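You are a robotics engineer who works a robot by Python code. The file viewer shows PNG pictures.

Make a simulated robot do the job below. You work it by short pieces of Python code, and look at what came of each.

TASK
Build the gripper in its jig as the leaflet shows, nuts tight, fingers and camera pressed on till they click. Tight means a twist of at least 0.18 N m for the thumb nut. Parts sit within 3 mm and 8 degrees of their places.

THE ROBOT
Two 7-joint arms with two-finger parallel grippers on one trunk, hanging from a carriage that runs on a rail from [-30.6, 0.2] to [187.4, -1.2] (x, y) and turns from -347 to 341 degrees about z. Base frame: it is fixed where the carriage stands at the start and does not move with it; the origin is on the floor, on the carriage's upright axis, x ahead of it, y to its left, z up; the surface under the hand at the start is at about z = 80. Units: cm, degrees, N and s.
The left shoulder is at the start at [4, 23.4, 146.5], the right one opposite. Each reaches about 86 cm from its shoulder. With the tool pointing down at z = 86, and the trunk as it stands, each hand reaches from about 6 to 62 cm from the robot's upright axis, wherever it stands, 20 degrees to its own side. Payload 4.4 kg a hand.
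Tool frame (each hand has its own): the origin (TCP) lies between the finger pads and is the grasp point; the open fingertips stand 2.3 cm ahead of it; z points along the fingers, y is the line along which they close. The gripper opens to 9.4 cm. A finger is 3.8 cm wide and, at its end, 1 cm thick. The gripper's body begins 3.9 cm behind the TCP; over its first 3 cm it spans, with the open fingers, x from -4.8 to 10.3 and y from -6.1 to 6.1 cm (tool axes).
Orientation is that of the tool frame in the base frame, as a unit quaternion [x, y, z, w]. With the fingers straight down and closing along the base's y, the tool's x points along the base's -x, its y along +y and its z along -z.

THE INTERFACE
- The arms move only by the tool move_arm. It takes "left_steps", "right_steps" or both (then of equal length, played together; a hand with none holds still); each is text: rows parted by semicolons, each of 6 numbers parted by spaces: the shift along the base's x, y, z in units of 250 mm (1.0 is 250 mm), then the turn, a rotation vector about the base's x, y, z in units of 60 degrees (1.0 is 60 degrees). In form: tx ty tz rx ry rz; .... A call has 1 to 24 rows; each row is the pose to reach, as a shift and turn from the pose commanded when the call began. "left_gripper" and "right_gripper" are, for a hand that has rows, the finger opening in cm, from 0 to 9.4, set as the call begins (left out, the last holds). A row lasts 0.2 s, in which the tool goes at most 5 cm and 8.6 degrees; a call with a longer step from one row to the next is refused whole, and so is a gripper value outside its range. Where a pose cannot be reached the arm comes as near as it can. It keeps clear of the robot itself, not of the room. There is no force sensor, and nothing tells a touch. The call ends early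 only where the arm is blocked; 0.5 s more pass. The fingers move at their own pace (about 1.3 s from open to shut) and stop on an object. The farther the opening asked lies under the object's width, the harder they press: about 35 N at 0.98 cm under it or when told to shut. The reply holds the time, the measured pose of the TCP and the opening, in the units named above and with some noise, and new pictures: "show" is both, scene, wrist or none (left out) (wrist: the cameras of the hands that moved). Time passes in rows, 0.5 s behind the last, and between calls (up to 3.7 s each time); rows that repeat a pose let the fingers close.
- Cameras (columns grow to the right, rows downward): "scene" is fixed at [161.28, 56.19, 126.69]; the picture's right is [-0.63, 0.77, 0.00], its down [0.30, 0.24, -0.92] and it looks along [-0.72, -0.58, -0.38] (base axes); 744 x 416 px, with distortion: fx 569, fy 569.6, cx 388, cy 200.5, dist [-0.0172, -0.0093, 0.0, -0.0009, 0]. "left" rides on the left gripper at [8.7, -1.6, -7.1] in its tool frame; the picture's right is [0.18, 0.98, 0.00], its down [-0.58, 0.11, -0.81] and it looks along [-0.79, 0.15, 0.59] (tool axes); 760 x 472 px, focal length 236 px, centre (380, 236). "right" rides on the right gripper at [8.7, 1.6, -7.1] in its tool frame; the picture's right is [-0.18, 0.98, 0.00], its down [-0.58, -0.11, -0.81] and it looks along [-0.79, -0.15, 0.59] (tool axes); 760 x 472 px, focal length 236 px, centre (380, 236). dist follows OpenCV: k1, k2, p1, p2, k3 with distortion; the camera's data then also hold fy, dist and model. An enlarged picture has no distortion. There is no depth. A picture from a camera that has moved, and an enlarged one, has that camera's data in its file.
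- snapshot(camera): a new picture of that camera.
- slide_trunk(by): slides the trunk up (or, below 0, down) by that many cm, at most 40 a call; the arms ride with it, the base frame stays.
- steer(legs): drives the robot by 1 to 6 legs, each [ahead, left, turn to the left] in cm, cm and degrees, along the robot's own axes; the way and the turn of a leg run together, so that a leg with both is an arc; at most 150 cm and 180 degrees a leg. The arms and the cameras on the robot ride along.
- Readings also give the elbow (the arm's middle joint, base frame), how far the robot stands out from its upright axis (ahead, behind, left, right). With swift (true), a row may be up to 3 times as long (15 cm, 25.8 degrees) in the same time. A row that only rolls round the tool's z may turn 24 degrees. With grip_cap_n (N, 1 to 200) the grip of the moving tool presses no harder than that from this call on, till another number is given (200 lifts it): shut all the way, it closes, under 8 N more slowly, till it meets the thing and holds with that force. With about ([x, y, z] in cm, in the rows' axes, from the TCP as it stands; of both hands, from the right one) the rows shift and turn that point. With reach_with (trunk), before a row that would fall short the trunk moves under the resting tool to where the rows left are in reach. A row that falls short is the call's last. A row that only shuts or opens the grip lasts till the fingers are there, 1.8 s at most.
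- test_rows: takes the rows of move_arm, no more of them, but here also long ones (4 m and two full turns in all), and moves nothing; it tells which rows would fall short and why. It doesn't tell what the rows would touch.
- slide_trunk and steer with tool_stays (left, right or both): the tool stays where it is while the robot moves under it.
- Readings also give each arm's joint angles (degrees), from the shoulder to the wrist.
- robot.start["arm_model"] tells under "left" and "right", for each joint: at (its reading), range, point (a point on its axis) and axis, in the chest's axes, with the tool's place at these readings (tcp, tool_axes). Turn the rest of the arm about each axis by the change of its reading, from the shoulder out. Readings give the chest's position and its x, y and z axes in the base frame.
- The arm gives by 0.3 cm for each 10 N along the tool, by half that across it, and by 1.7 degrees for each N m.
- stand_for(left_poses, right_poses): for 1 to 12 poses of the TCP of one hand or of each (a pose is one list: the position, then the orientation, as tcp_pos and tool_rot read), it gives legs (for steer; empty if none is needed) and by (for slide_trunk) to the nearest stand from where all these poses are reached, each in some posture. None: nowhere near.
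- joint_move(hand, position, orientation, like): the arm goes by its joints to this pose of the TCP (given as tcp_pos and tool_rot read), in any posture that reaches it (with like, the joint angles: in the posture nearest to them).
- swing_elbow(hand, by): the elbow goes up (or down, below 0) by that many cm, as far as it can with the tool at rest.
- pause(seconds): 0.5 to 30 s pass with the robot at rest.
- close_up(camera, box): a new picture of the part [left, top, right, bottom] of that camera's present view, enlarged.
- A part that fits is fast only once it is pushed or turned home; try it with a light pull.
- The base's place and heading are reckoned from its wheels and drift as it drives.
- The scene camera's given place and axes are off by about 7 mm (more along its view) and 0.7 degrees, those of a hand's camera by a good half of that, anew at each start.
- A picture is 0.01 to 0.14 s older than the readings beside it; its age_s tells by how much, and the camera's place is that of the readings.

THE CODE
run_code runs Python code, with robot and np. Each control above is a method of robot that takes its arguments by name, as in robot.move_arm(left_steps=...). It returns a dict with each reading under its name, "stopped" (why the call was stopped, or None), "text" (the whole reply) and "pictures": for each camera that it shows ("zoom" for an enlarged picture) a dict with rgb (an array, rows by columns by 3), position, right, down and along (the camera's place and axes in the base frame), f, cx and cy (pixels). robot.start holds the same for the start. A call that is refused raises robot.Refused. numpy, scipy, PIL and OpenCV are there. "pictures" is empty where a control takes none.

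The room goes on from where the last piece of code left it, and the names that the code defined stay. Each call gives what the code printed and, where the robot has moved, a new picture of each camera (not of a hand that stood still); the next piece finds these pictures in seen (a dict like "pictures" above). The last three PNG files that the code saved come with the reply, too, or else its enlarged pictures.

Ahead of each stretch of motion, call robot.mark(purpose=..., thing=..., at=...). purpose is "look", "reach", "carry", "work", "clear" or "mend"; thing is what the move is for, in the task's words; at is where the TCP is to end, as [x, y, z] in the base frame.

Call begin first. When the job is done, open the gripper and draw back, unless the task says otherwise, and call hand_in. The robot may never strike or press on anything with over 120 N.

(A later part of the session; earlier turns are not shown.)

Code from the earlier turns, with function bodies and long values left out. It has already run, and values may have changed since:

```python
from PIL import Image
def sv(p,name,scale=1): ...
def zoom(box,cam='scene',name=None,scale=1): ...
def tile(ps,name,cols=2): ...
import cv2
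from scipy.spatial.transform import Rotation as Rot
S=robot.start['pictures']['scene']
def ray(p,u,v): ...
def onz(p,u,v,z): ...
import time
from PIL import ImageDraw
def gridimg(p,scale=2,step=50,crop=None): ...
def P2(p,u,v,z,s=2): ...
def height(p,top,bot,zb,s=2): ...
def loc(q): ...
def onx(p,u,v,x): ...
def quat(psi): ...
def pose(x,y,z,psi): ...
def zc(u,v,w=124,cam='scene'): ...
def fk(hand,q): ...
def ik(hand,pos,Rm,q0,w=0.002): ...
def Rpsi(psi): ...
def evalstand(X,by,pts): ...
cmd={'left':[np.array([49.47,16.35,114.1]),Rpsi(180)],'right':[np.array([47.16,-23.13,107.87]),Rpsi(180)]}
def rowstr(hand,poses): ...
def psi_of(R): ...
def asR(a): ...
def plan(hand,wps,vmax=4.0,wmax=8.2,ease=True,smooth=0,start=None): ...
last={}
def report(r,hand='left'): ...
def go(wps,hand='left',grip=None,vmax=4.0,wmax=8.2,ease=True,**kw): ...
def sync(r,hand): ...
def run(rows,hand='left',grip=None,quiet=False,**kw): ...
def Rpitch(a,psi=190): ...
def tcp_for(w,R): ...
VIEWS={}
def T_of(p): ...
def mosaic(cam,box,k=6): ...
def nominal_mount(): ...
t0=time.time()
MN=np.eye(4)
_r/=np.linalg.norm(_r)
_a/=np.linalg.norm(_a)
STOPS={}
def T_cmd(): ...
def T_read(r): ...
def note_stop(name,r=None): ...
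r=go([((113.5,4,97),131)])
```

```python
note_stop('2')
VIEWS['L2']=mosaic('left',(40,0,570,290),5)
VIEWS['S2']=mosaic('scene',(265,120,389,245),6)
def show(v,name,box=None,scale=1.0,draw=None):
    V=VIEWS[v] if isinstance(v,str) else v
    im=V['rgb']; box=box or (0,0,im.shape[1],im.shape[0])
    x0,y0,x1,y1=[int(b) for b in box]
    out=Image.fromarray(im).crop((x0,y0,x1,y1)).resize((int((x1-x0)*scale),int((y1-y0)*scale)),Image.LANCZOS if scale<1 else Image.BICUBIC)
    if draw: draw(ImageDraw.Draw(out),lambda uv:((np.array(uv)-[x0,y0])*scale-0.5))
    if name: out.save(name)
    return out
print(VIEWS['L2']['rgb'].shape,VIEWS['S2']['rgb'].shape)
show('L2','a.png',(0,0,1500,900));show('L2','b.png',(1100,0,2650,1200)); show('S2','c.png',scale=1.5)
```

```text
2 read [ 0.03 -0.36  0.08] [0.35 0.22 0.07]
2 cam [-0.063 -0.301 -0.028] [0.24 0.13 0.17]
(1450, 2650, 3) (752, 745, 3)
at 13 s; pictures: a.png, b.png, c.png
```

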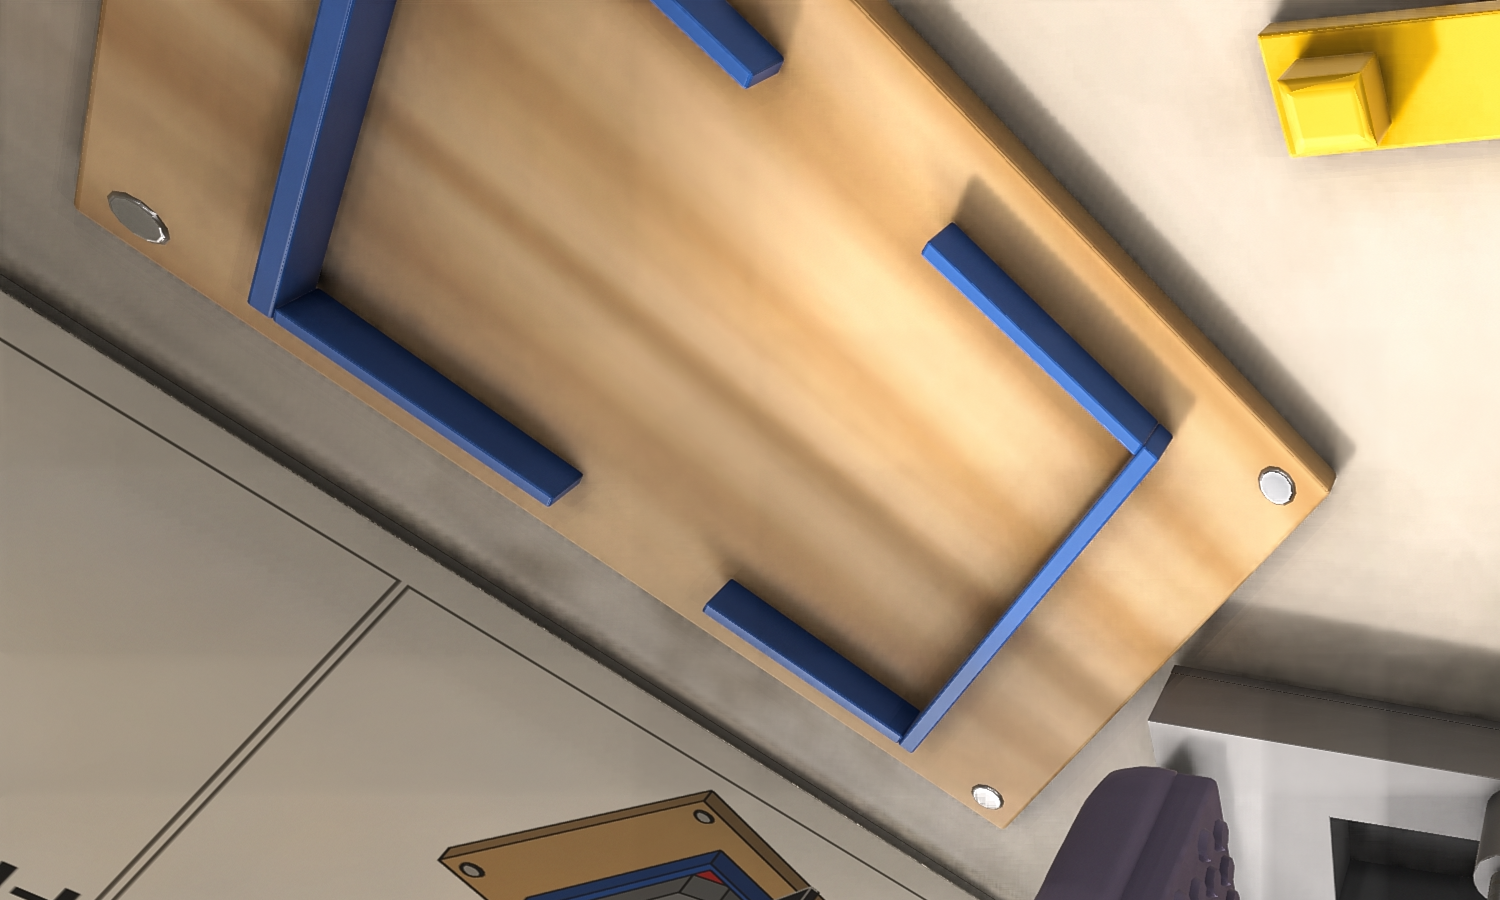

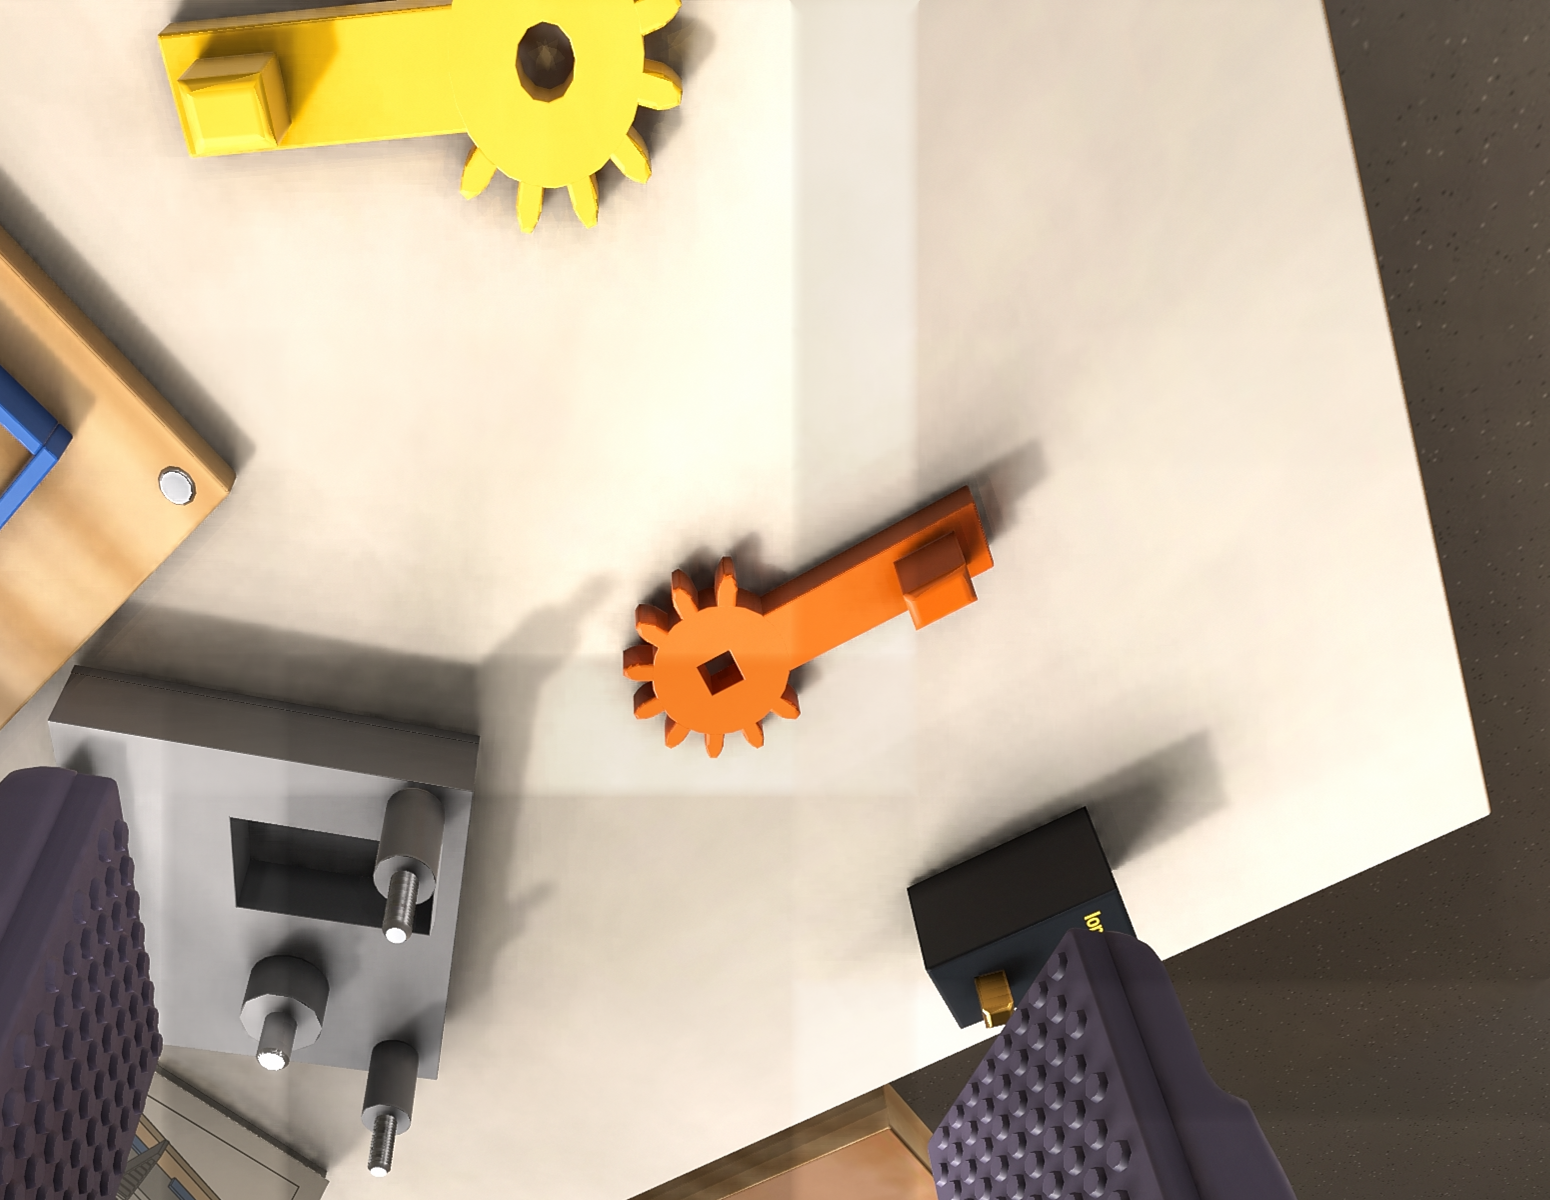

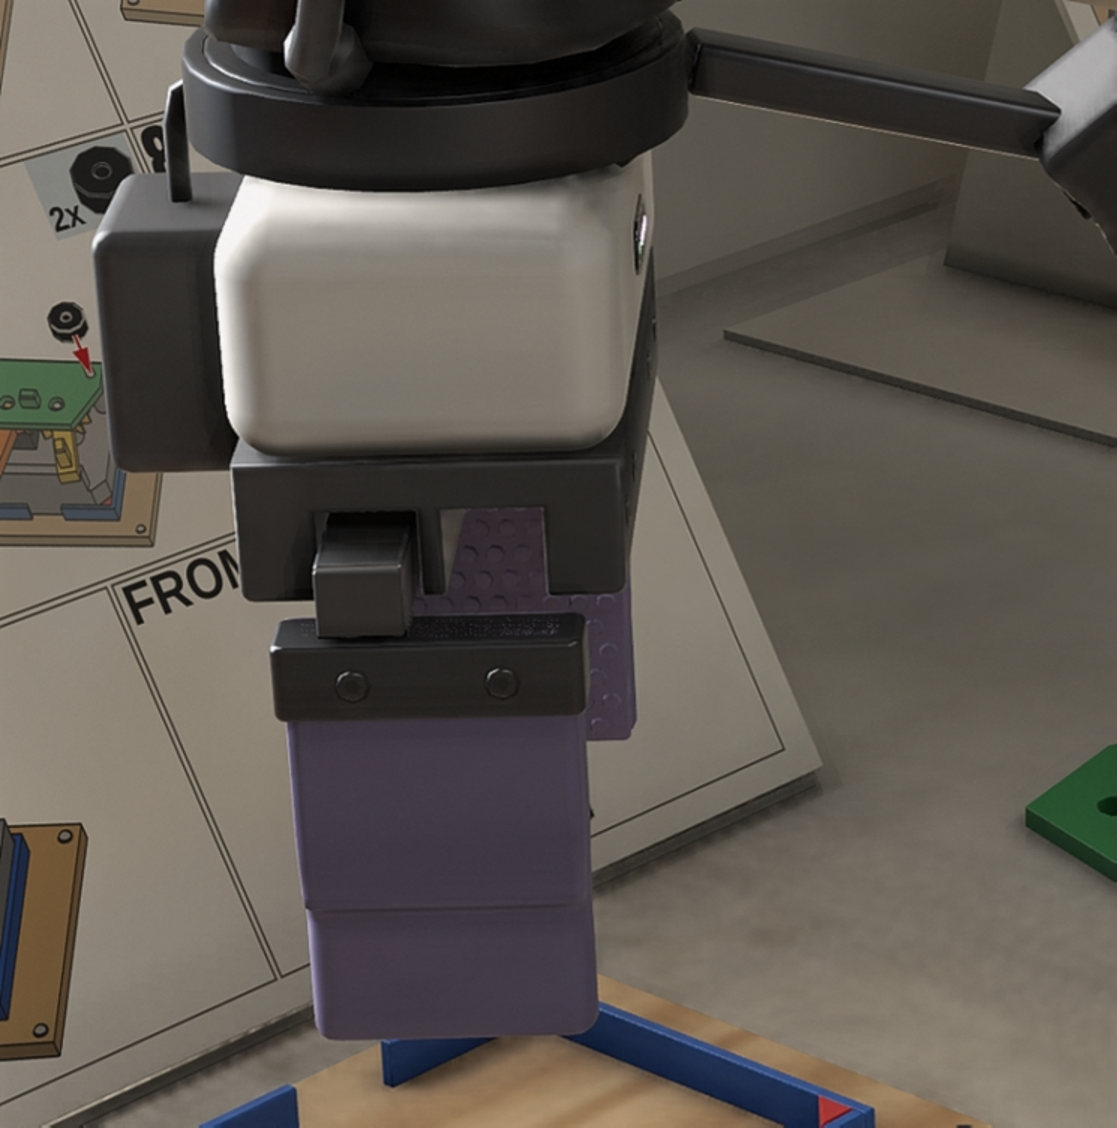

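```python
show('S1','a.png',(0,620,1200,1714),1.25)
show('S1','b.png',(600,200,1400,900),1.5)
show('L1','c.png',(0,0,1560,720),1.0)
```

```text
at 13 s; pictures: a.png, b.png, c.png
```

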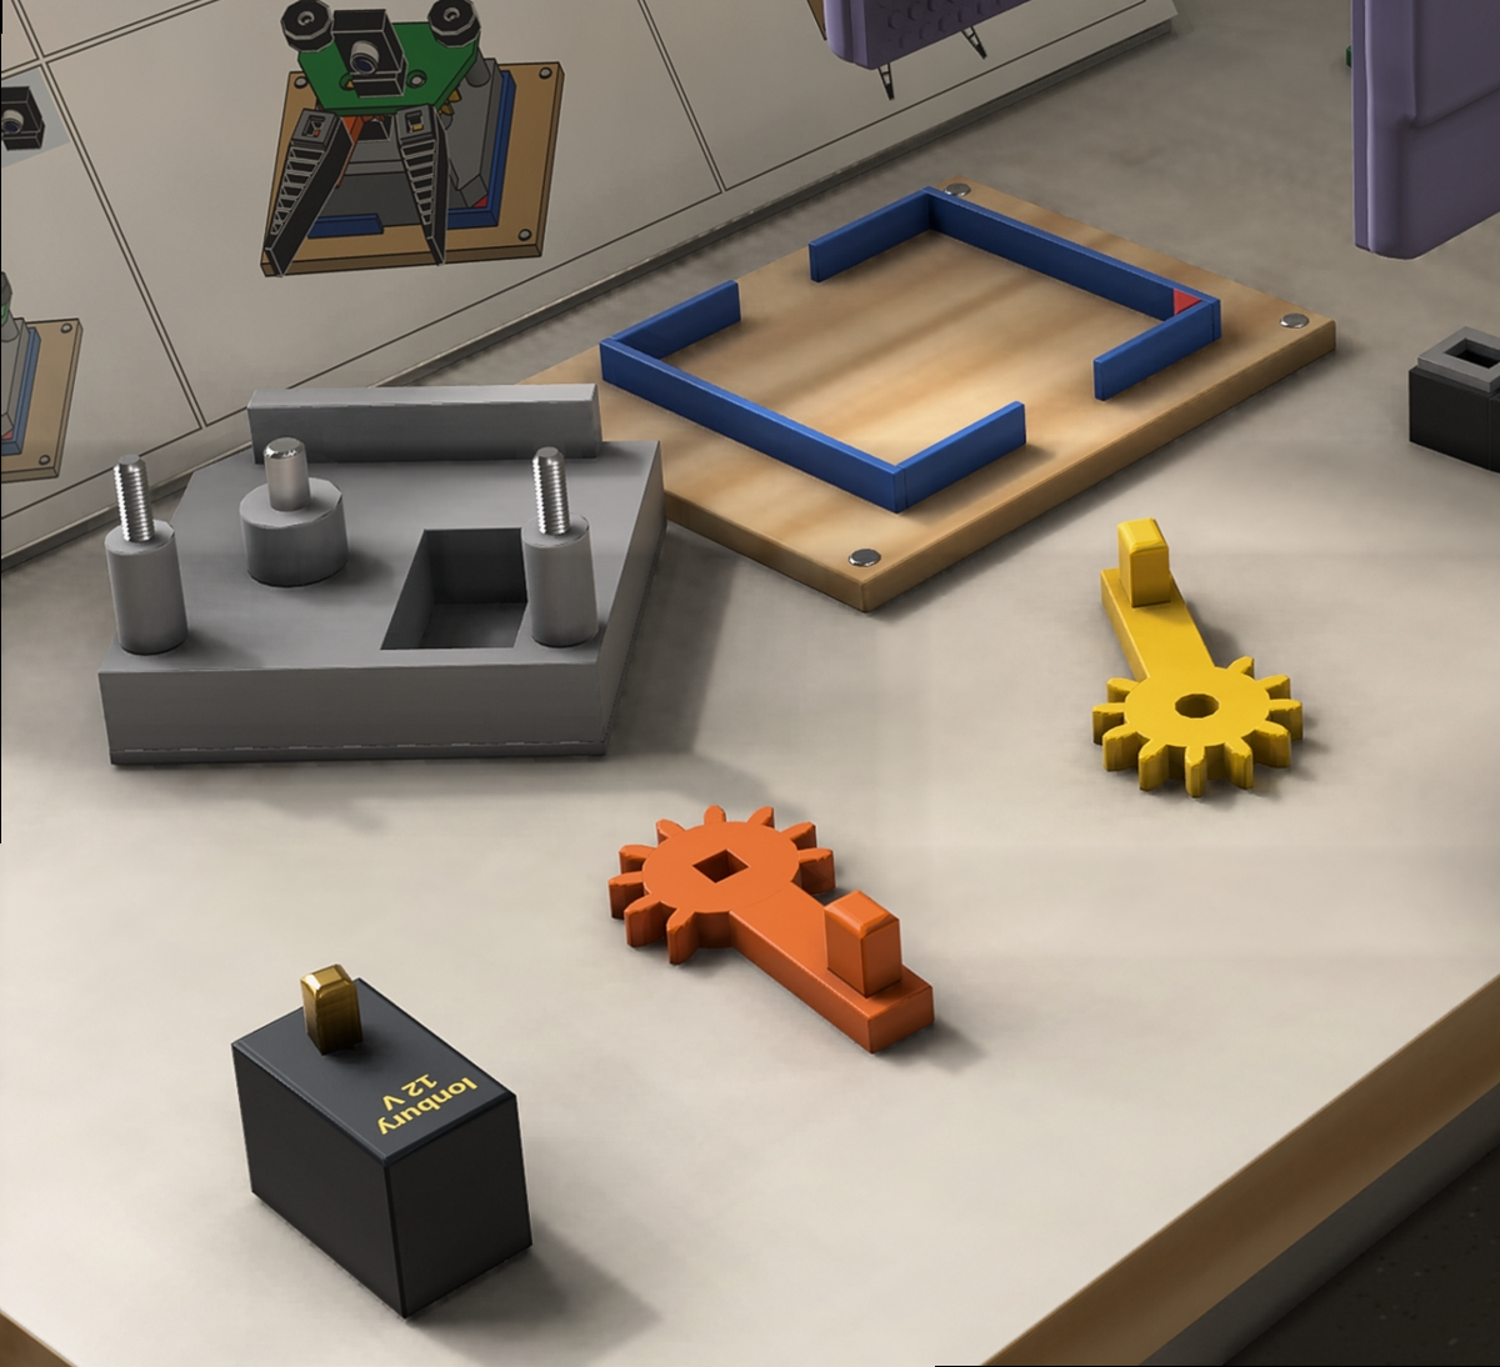

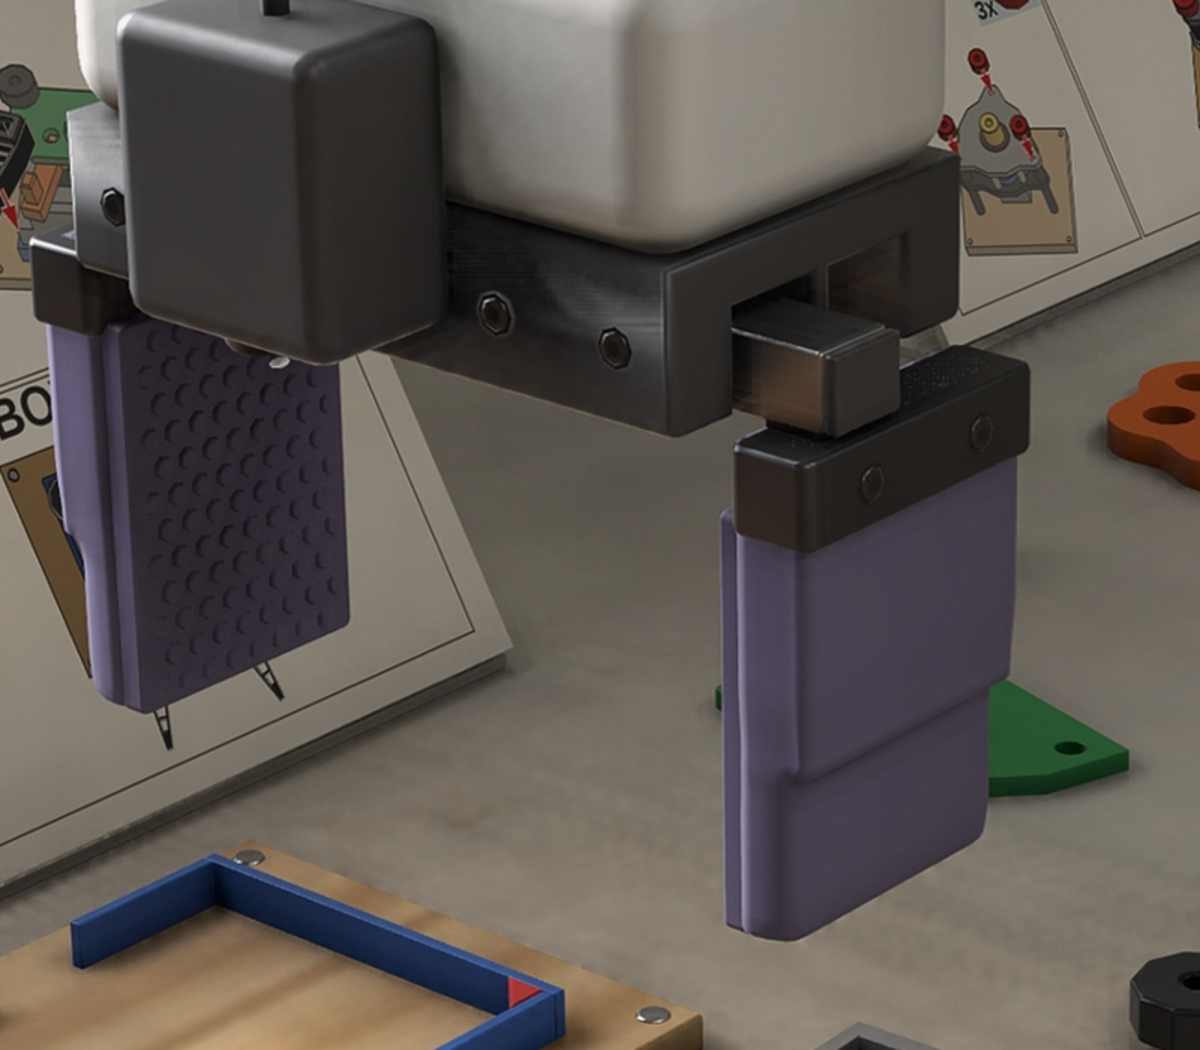

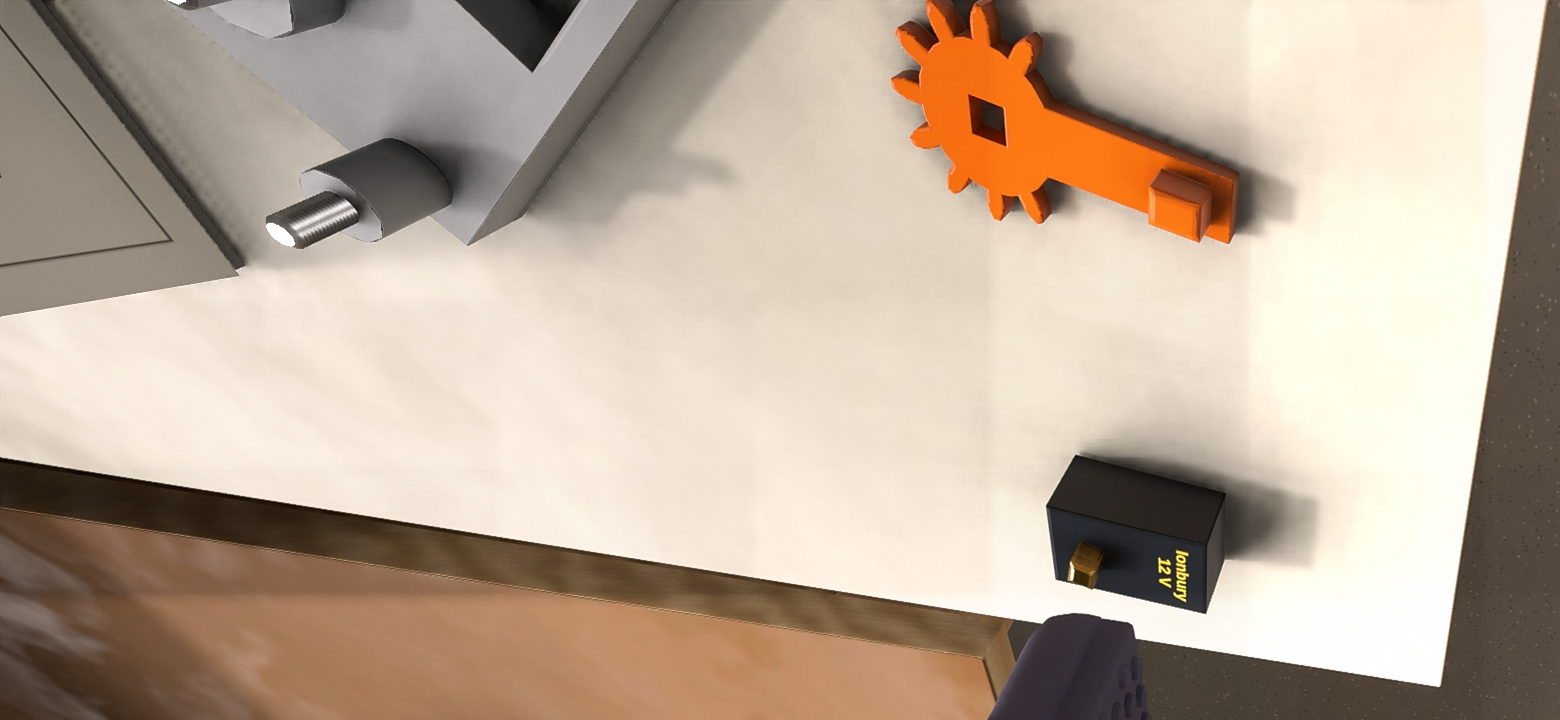

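```python
PRM={};PRI={}
def par(n,v,s=None):
    PRM[n]=float(v)
    if s is not None: PRI[n]=(float(v),float(s))
def pars(s,**k):
    for n,v in k.items(): par(n,v,s)
def T6(v):
    T=np.eye(4); T[:3,:3]=cv2.Rodrigues(np.radians(np.array(v[3:],float)))[0]; T[:3,3]=v[:3]; return T
def g6(P,n): return [P[n+'_%d'%i] for i in range(6)]
def par6(n,st,sr,v=(0,)*6):
    for i in range(6): par(n+'_%d'%i,v[i],st if i<3 else sr)
par6('scn',1.0,0.8);par6('mnt',0.3,0.35); par('z0',80,1)
FR={}
def obj(n,x,y,yaw,z='z0'):
    par(n+'_x',x,5);par(n+'_y',y,5);par(n+'_a',yaw,30); FR[n]=('table',z)
def Tz(x,y,z,a):
    c,s=np.cos(np.radians(a)),np.sin(np.radians(a)); return np.array([[c,-s,0,x],[s,c,0,y],[0,0,1,z],[0,0,0,1.]])
def T_stop(P,s):
    B=STOPS[s]['read'].copy(); d=T6(g6(P,'st'+s)); B[:3,3]+=d[:3,3]; B[:3,:3]=d[:3,:3]@B[:3,:3]; return B
def add_stop(s):
    st=STOPS[s]; Ts=[st['read']]+st['cams']
    m=np.mean([np.r_[T[:3,3]-st['read'][:3,3],np.degrees(Rot.from_matrix(T[:3,:3]@st['read'][:3,:3].T).as_rotvec())] for T in Ts],0)
    par6('st'+s,0.05,0.08,m)
def stop_of(v): return VIEWS[v].get('stop',v[1:])
def T_view(P,v):
    if VIEWS[v]['cam']=='scene': return T_of(S)@T6(g6(P,'scn'))
    return T_stop(P,stop_of(v))@MN@T6(g6(P,'mnt'))
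def T_frame(P,fr,v=None):
    if fr=='world': return np.eye(4)
    if fr=='tool': return T_stop(P,stop_of(v))
    k=FR[fr]
    if k[0]=='table': return Tz(P[fr+'_x'],P[fr+'_y'],eval(k[1],{},P),P[fr+'_a'])
    if k[0]=='rel': return T_frame(P,k[1],v)@k[2]@T6(g6(P,fr))
def project(P,v,fr,X):
    M=np.linalg.inv(T_view(P,v))@T_frame(P,fr,v); Y=np.asarray(X,float)@M[:3,:3].T+M[:3,3]; V=VIEWS[v]
    return Y[...,:2]/Y[...,2:]*V['f']+[V['cx'],V['cy']]
OBS={}   # key -> dict(view,frame,code,uv,sig)
ENV={'np':np,'cos':lambda a:np.cos(np.radians(a)),'sin':lambda a:np.sin(np.radians(a))}
def pts(view,fr,d,off=(0,0),sc=1,sig=2.0,key=None):
    OBS[key or (view,fr,'p')]=dict(view=view,fr=fr,kind='p',names=list(d),code=compile('['+','.join('('+k+')' for k in d)+']','o','eval'),uv=(np.array(list(d.values()),float)+.5)/sc+off,sig=sig)
def env_for(v):
    e=dict(ENV); s=stop_of(v); e['g']=STOPS[s]['gap']/2 if s in STOPS else 4.7; return e
def res_obs(P,o):
    X=np.array(eval(o['code'],env_for(o['view']),P),float); uv=project(P,o['view'],o['fr'],X)
    if o['kind']=='p': return (uv-o['uv']).ravel()
    a=uv[0::2][o['idx']];b=uv[1::2][o['idx']];d=b-a;d/=np.linalg.norm(d,axis=1)[:,None];w=o['uv']-a
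    return d[:,0]*w[:,1]-d[:,1]*w[:,0]
def deps(o):
    d=set(n for n in o['code'].co_names if n in PRM); v=o['view']; six=lambda n:{n+'_%d'%i for i in range(6)}
    d|=six('scn') if VIEWS[v]['cam']=='scene' else six('mnt')|six('st'+stop_of(v))
    fr=o['fr']
    while fr!='world':
        if fr=='tool': d|=six('st'+stop_of(v)); break
        k=FR[fr]
        if k[0]=='table': d|={fr+'_x',fr+'_y',fr+'_a'}|set(compile(k[1],'','eval').co_names); break
        d|=six(fr); fr=k[1]
    return d
COV={}
def solve(free=None,keys=None,it=8,verbose=True):
    obs=[OBS[k] for k in (keys or OBS)]; D=[deps(o) for o in obs]
    names=sorted(set().union(*D)); 
    if free is not None: names=[n for n in names if any(n==f or n.startswith(f+'_') for f in free)]
    ix={n:i for i,n in enumerate(names)}; N=len(names)
    use=[(o,[n for n in d if n in ix]) for o,d in zip(obs,D)]; use=[u for u in use if u[1]]
    for k in range(it):
        A=np.zeros((N,N));b=np.zeros(N)
        for o,d in use:
            r0=res_obs(PRM,o)/o['sig']; J=np.empty((len(r0),len(d)))
            for j,n in enumerate(d):
                x=PRM[n];PRM[n]=x+1e-5;J[:,j]=(res_obs(PRM,o)/o['sig']-r0)/1e-5;PRM[n]=x
            w=(1/(1+(r0/o.get('c',2.5))**2) if (k>=2 or o['kind']=='e') else np.ones(len(r0)))*o.get('w',1)
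            ii=[ix[n] for n in d]; A[np.ix_(ii,ii)]+=J.T@(J*w[:,None]); b[ii]+=J.T@(w*r0)
        for n,i in ix.items():
            m,s=PRI.get(n,(PRM[n],10.)); A[i,i]+=1/s**2; b[i]+=(PRM[n]-m)/s**2
        dx=-np.linalg.solve(A,b)
        for n,i in ix.items(): PRM[n]+=dx[i]
        if k>=3 and np.abs(dx).max()<2e-4: break
    C=np.sqrt(np.diag(np.linalg.inv(A))); COV.update({n:C[i] for n,i in ix.items()})
    if verbose:
        for o,d in use:
            r=res_obs(PRM,o)
            bad=[(n,e.round(0).tolist()) for n,e in zip(o['names'],r.reshape(-1,2)) if np.abs(e).max()>2.5*o['sig']] if o['kind']=='p' else len(r)
            print(o['view'],o['fr'],o['kind'],'rms %.2f'%np.sqrt(np.mean(r**2)),'med %.2f'%np.median(np.abs(r)),bad)
def pp(*pre):
    for p in pre: print('  '.join('%s=%.3f(%.3f)'%(n,PRM[n],COV.get(n,np.nan)) for n in PRM if n.startswith(p)))
obj('H0',115.1,-8.7,131);obj('J',100.5,-8.3,0);obj('O0',117.5,3.6,-5);obj('V0',128,8,180);obj('Y0',107.6,6.8,135)
pars(.5,hW=4.85,hD=4.5,hH=2.1,hpx0=.5,hpx1=3.1,hpy0=-3.85,hpy1=.9,hsx=4.05,hsy=-3.15,hsz=6.1,hix=-1.85,hiy=-.4,hiz=4.8,hrx=3.6,hry0=3.8,hry1=4.5,hrz=3.5,hch=1.1)
pars(.5,jW=5.25,jD=4.8,jB=.8,jH=1.8,jsx=7,jsy=5.5,jsz=.85,jbx=7.8,jby=6.2,jt=.3)
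pars(.5,oh=.37,gw=.65,gL=6,gH=.8,vW=1.2,vL=2.3,vH=3.2)
pars(.6,ta=.95,tb=1.3,tc=-3.4,td=2.5,te1=2.3,te2=4.2,tg=-4.6,tw=1.85)
pars(3,f1x=133,f1y=17,f2x=95,f2y=-19.3,f2z=81.5,f3x=95.2,f3y=-19.3,f3z=81.5)
for s in '12': add_stop(s)
o=(0,620);sc=1.25
pts('S1','H0',{'-hW,-hD,hH':(99,671),'hW,-hD,hH':(597,661),'hW,hD,hH':(661,441),'-hW,-hD,0':(111,765),'hW,-hD,0':(605,754),'hpx0,hpy0,hH':(381,649),'hpx0,hpy1,hH':(425,529),'hpx1,hpy0,hH':(514,647),'-hsx,hsy,hsz':(130,458),'hsx,hsy,hsz':(548,451),'hix,hiy,hiz':(284,444),'-hW,hD-hch,hH':(194,472),'-hrx,hry0,hrz':(248,409),'hrx,hry0,hrz':(592,400),'hrx,hry1,hrz':(597,384),'-hrx,hry1,hrz':(255,391),'-hrx,hry0,hH':(255,463),'hrx,hry0,hH':(597,457)},o,sc)
pts('S1','J',{'jsx,jsy,jsz':(864,556),'-jsx,jsy,jsz':(1294,319),'-jsx,-jsy,jsz':(957,188),'jW,-jD,jH':(601,343),'jW,jD,jH':(894,471),'-jW,jD,jH':(1221,301),'-jW,-jD,jH':(927,186),'jW,jD,jB':(897,513),'jbx,jby,jB':(863,585),'jbx,jby,0':(864,613),'-jbx,jby,jB':(1335,321),'-jbx,jby,0':(1335,349)},o,sc)
pts('S1','O0',{'oh,-oh,gH':(693,865),'-oh,-oh,gH':(726,850),'-oh,oh,gH':(750,867),'oh,oh,gH':(716,882),'gw,gL,gH':(869,1018),'-gw,gL,gH':(933,986),'gw,gL,0':(872,1053),'-gw,gL,0':(935,1020)},o,sc)
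pts('S1','V0',{'-vW,vL,vH':(232,1044),'vW,vL,vH':(358,978),'vW,-vL,vH':(517,1094),'-vW,-vL,vH':(386,1162),'-vW,vL,0':(253,1192),'-vW,-vL,0':(405,1318),'vW,-vL,0':(532,1245)},o,sc)
pts('S1','Y0',{'0,0,gH':(1197,705),'-gw,gL,gH':(1100,571)},o,sc)
pts('S1','world',{'f2x,f2y,f2z':(726,189),'f3x,f3y,f3z':(721,191)},o,sc)
pts('S1','tool',{'-td,te1,tg':(494,313),'-td,te2,tg':(614,347),'-td,-te2,tg':(112,206),'-ta,g+tb,tc':(872,483),'ta,g+tb,tc':(981,432)},(600,200),1.5)
pts('S1','tool',{'-tw,-g,2.3':(144,715),'tw,-g,2.3':(350,627)},(600,200),1.5,sig=4,key='S1tips')
pts('S2','tool',{'-ta,g+tb,tc':(351,685),'ta,g+tb,tc':(501,682)},(0,0),1.5)
pts('L1','O0',{'-oh,-oh,gH':(969,95),'-oh,oh,gH':(1005,107),'oh,oh,gH':(1007,146),'oh,-oh,gH':(972,133),'-gw,gL,gH':(1233,177),'gw,gL,gH':(1229,243),'-gw,gL,0':(1238,171)})
pts('L1','V0',{'vW,vL,vH':(1047,506),'vW,-vL,vH':(1206,542),'-vW,-vL,vH':(1206,613),'-vW,vL,vH':(1056,579),'vW,vL,0':(1076,455),'vW,-vL,0':(1226,492)})
pts('L1','H0',{'-hW,-hD,hH':(469,245),'-hW,-hD,0':(524,215),'hpx0,hpy0,hH':(533,72),'-hsx,hsy,hsz':(280,234)})
pts('L1','world',{'f1x,f1y,z0':(1441,687)})
pts('L1','tool',{'td,-te2,tg':(587,716),'td,-te1,tg':(753,728),'td,te1,tg':(1106,752),'td,te2,tg':(1235,762)},(0,0),0.6,sig=3)
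o=(1100,0)
pts('L2','O0',{'-oh,-oh,gH':(697,667),'-oh,oh,gH':(731,650),'oh,oh,gH':(743,678),'oh,-oh,gH':(711,695),'-gw,gL,gH':(974,501),'gw,gL,gH':(993,565),'-gw,gL,0':(967,487)},o)
pts('L2','V0',{'vW,vL,0':(907,889),'vW,-vL,0':(1086,807),'vW,vL,vH':(926,969),'-vW,vL,vH':(961,1029)},o)
pts('L2','H0',{'hW,hD,hH':(49,721),'hW,hD,0':(75,665),'hW,-hD,hH':(472,792),'hW,-hD,0':(479,736),'-hW,-hD,hH':(437,1079),'hpx1,hpy1,hH':(230,817),'hpx0,hpy1,hH':(236,906),'hpx0,hpy0,hH':(430,935),'hsx,hsy,hsz':(396,935),'-hsx,hsy,hsz':(379,1171),'hix,hiy,hiz':(271,1058)},o)
pts('L2','Y0',{'0,0,gH':(545,61),'gw,gL,gH':(159,38),'-gw,gL,gH':(192,157)},o)
pts('L2','J',{'-jsx,-jsy,jsz':(138,217),'jsx,-jsy,jsz':(987,797),'jsx,jsy,jsz':(1276,486),'-jW,-jD,jH':(248,302),'jW,-jD,jH':(910,752),'jW,jD,jH':(1158,459),'jW,jD,jB':(1172,437),'-jbx,-jby,jB':(76,207),'jbx,-jby,jB':(1002,828),'jbx,jby,jB':(1331,491)})
pts('L2','world',{'f1x,f1y,z0':(2590,814),'f2x,f2y,f2z':(398,580),'f3x,f3y,f3z':(407,587)})
solve(it=12); pp('scn','mnt','z0','st1','st2','H0','J_','O0','V0','Y0','h','j','o','g','v','t')
```

```text
S1 H0 p rms 0.64 med 0.25 []
S1 J p rms 0.97 med 0.67 []
S1 O0 p rms 1.01 med 0.57 []
S1 V0 p rms 0.75 med 0.41 []
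S1 Y0 p rms 0.58 med 0.39 []
S1 world p rms 0.25 med 0.20 []
S1 tool p rms 0.41 med 0.19 []
S1 tool p rms 2.81 med 2.42 []
S2 tool p rms 0.91 med 0.85 []
L1 O0 p rms 1.04 med 0.41 []
L1 V0 p rms 0.78 med 0.24 []
L1 H0 p rms 0.51 med 0.32 []
L1 world p rms 0.93 med 0.92 []
L1 tool p rms 0.55 med 0.43 []
L2 O0 p rms 0.95 med 0.51 []
L2 V0 p rms 0.97 med 0.51 []
L2 H0 p rms 0.57 med 0.39 []
L2 Y0 p rms 0.58 med 0.46 []
L2 J p rms 0.82 med 0.50 []
L2 world p rms 0.36 med 0.22 []
scn_0=-0.826(0.242)  scn_1=0.005(0.125)  scn_2=0.247(0.386)  scn_3=-0.499(0.080)  scn_4=-0.169(0.192)  scn_5=0.321(0.121)
mnt_0=0.181(0.037)  mnt_1=-0.177(0.063)  mnt_2=-0.488(0.074)  mnt_3=0.282(0.127)  mnt_4=-0.228(0.184)  mnt_5=-0.262(0.120)
z0=79.918(0.125)
st1_0=-0.026(0.043)  st1_1=-0.065(0.045)  st1_2=0.038(0.041)  st1_3=0.088(0.069)  st1_4=-0.015(0.075)  st1_5=-0.039(0.068)
st2_0=-0.073(0.043)  st2_1=0.074(0.045)  st2_2=-0.099(0.041)  st2_3=-0.095(0.072)  st2_4=-0.013(0.071)  st2_5=0.103(0.068)
H0_x=116.458(0.094)  H0_y=-8.776(0.112)  H0_a=130.783(0.244)
J_x=102.155(0.109)  J_y=-8.282(0.129)  J_a=-0.405(0.225)
O0_x=118.451(0.068)  O0_y=3.140(0.064)  O0_a=-7.938(0.282)
V0_x=128.112(0.095)  V0_y=5.611(0.071)  V0_a=175.416(0.364)
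Y0_x=108.852(0.065)  Y0_y=6.412(0.060)  Y0_a=146.099(0.326)
hW=4.810(0.030)  hD=4.411(0.029)  hH=2.141(0.030)  hpx0=0.516(0.029)  hpx1=3.108(0.042)  hpy0=-3.811(0.036)  hpy1=0.840(0.035)  hsx=4.022(0.033)  hsy=-3.213(0.033)  hsz=6.174(0.047)  hix=-1.803(0.055)  hiy=-0.351(0.055)  hiz=4.812(0.066)  hrx=3.610(0.029)  hry0=3.731(0.078)  hry1=4.470(0.116)  hrz=3.477(0.059)  hch=1.018(0.109)
jW=5.154(0.033)  jD=4.743(0.035)  jB=0.706(0.042)  jH=1.747(0.042)  jsx=6.840(0.043)  jsy=5.527(0.041)  jsz=0.794(0.043)  jbx=7.515(0.047)  jby=6.211(0.044)  jt=0.300(nan)
oh=0.374(0.009)
gw=0.684(0.011)  gL=5.611(0.035)  gH=0.697(0.026)
vW=1.224(0.015)  vL=2.260(0.018)  vH=3.050(0.033)
ta=1.005(0.023)  tb=1.614(0.082)  tc=-3.297(0.075)  td=2.653(0.059)  te1=2.179(0.024)  te2=3.980(0.036)  tg=-4.866(0.067)  tw=1.874(0.075)
at 13 s; pictures: none, as the robot has not moved
```

```python
tgt=np.array([PRM['H0_x'],PRM['H0_y'],86.4])
robot.mark(purpose='reach',thing='gripper housing',at=[float(v) for v in tgt])
r=go([(tgt+[-0.3,1.2,4.5],PRM['H0_a']),(tgt,PRM['H0_a'])],vmax=2.6)
```

```text
t 15.3 left tcp [116.64  -8.79  86.3 ] psi 130.8 err [ 0.18 -0.01 -0.1 ] rot [-0.1   0.05  0.03] gap 9.39 q [46.2, -1.3, -77.9, 65.2, 45.2, -81.9, 15.6] chest z 134.6
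at 15 s; pictures: scene, left
```

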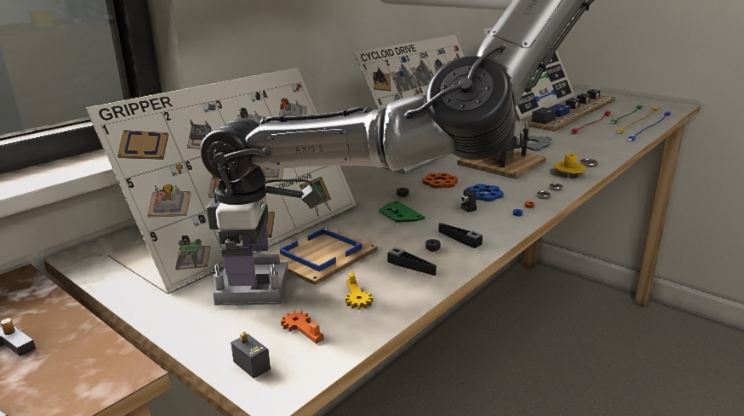

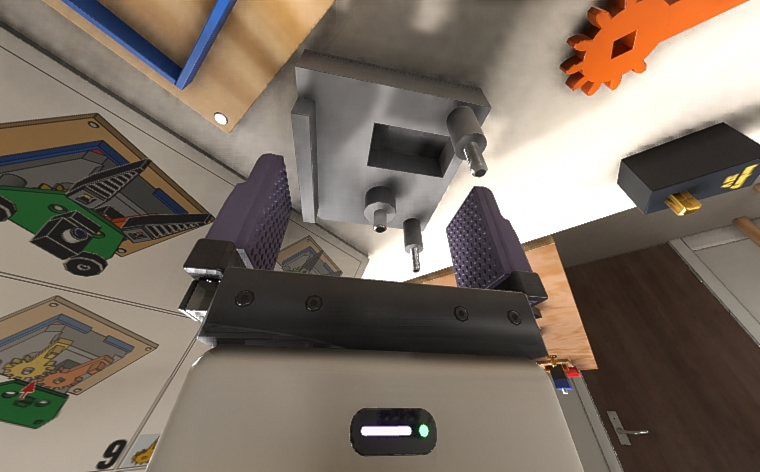

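```python
note_stop('3')
VIEWS['L3']=mosaic('left',(170,0,560,330),4)
VIEWS['S3']=mosaic('scene',(185,190,309,315),6)
print(VIEWS['L3']['rgb'].shape)
show('L3','a.png'); show('S3','b.png',scale=1.6)
```

```text
3 read [ 0.182 -0.014 -0.1  ] [-0.1   0.05  0.03]
3 cam [-0.072 -0.128 -0.102] [-0.06 -0.01  0.09]
(1320, 1560, 3)
at 15 s; pictures: a.png, b.png
```

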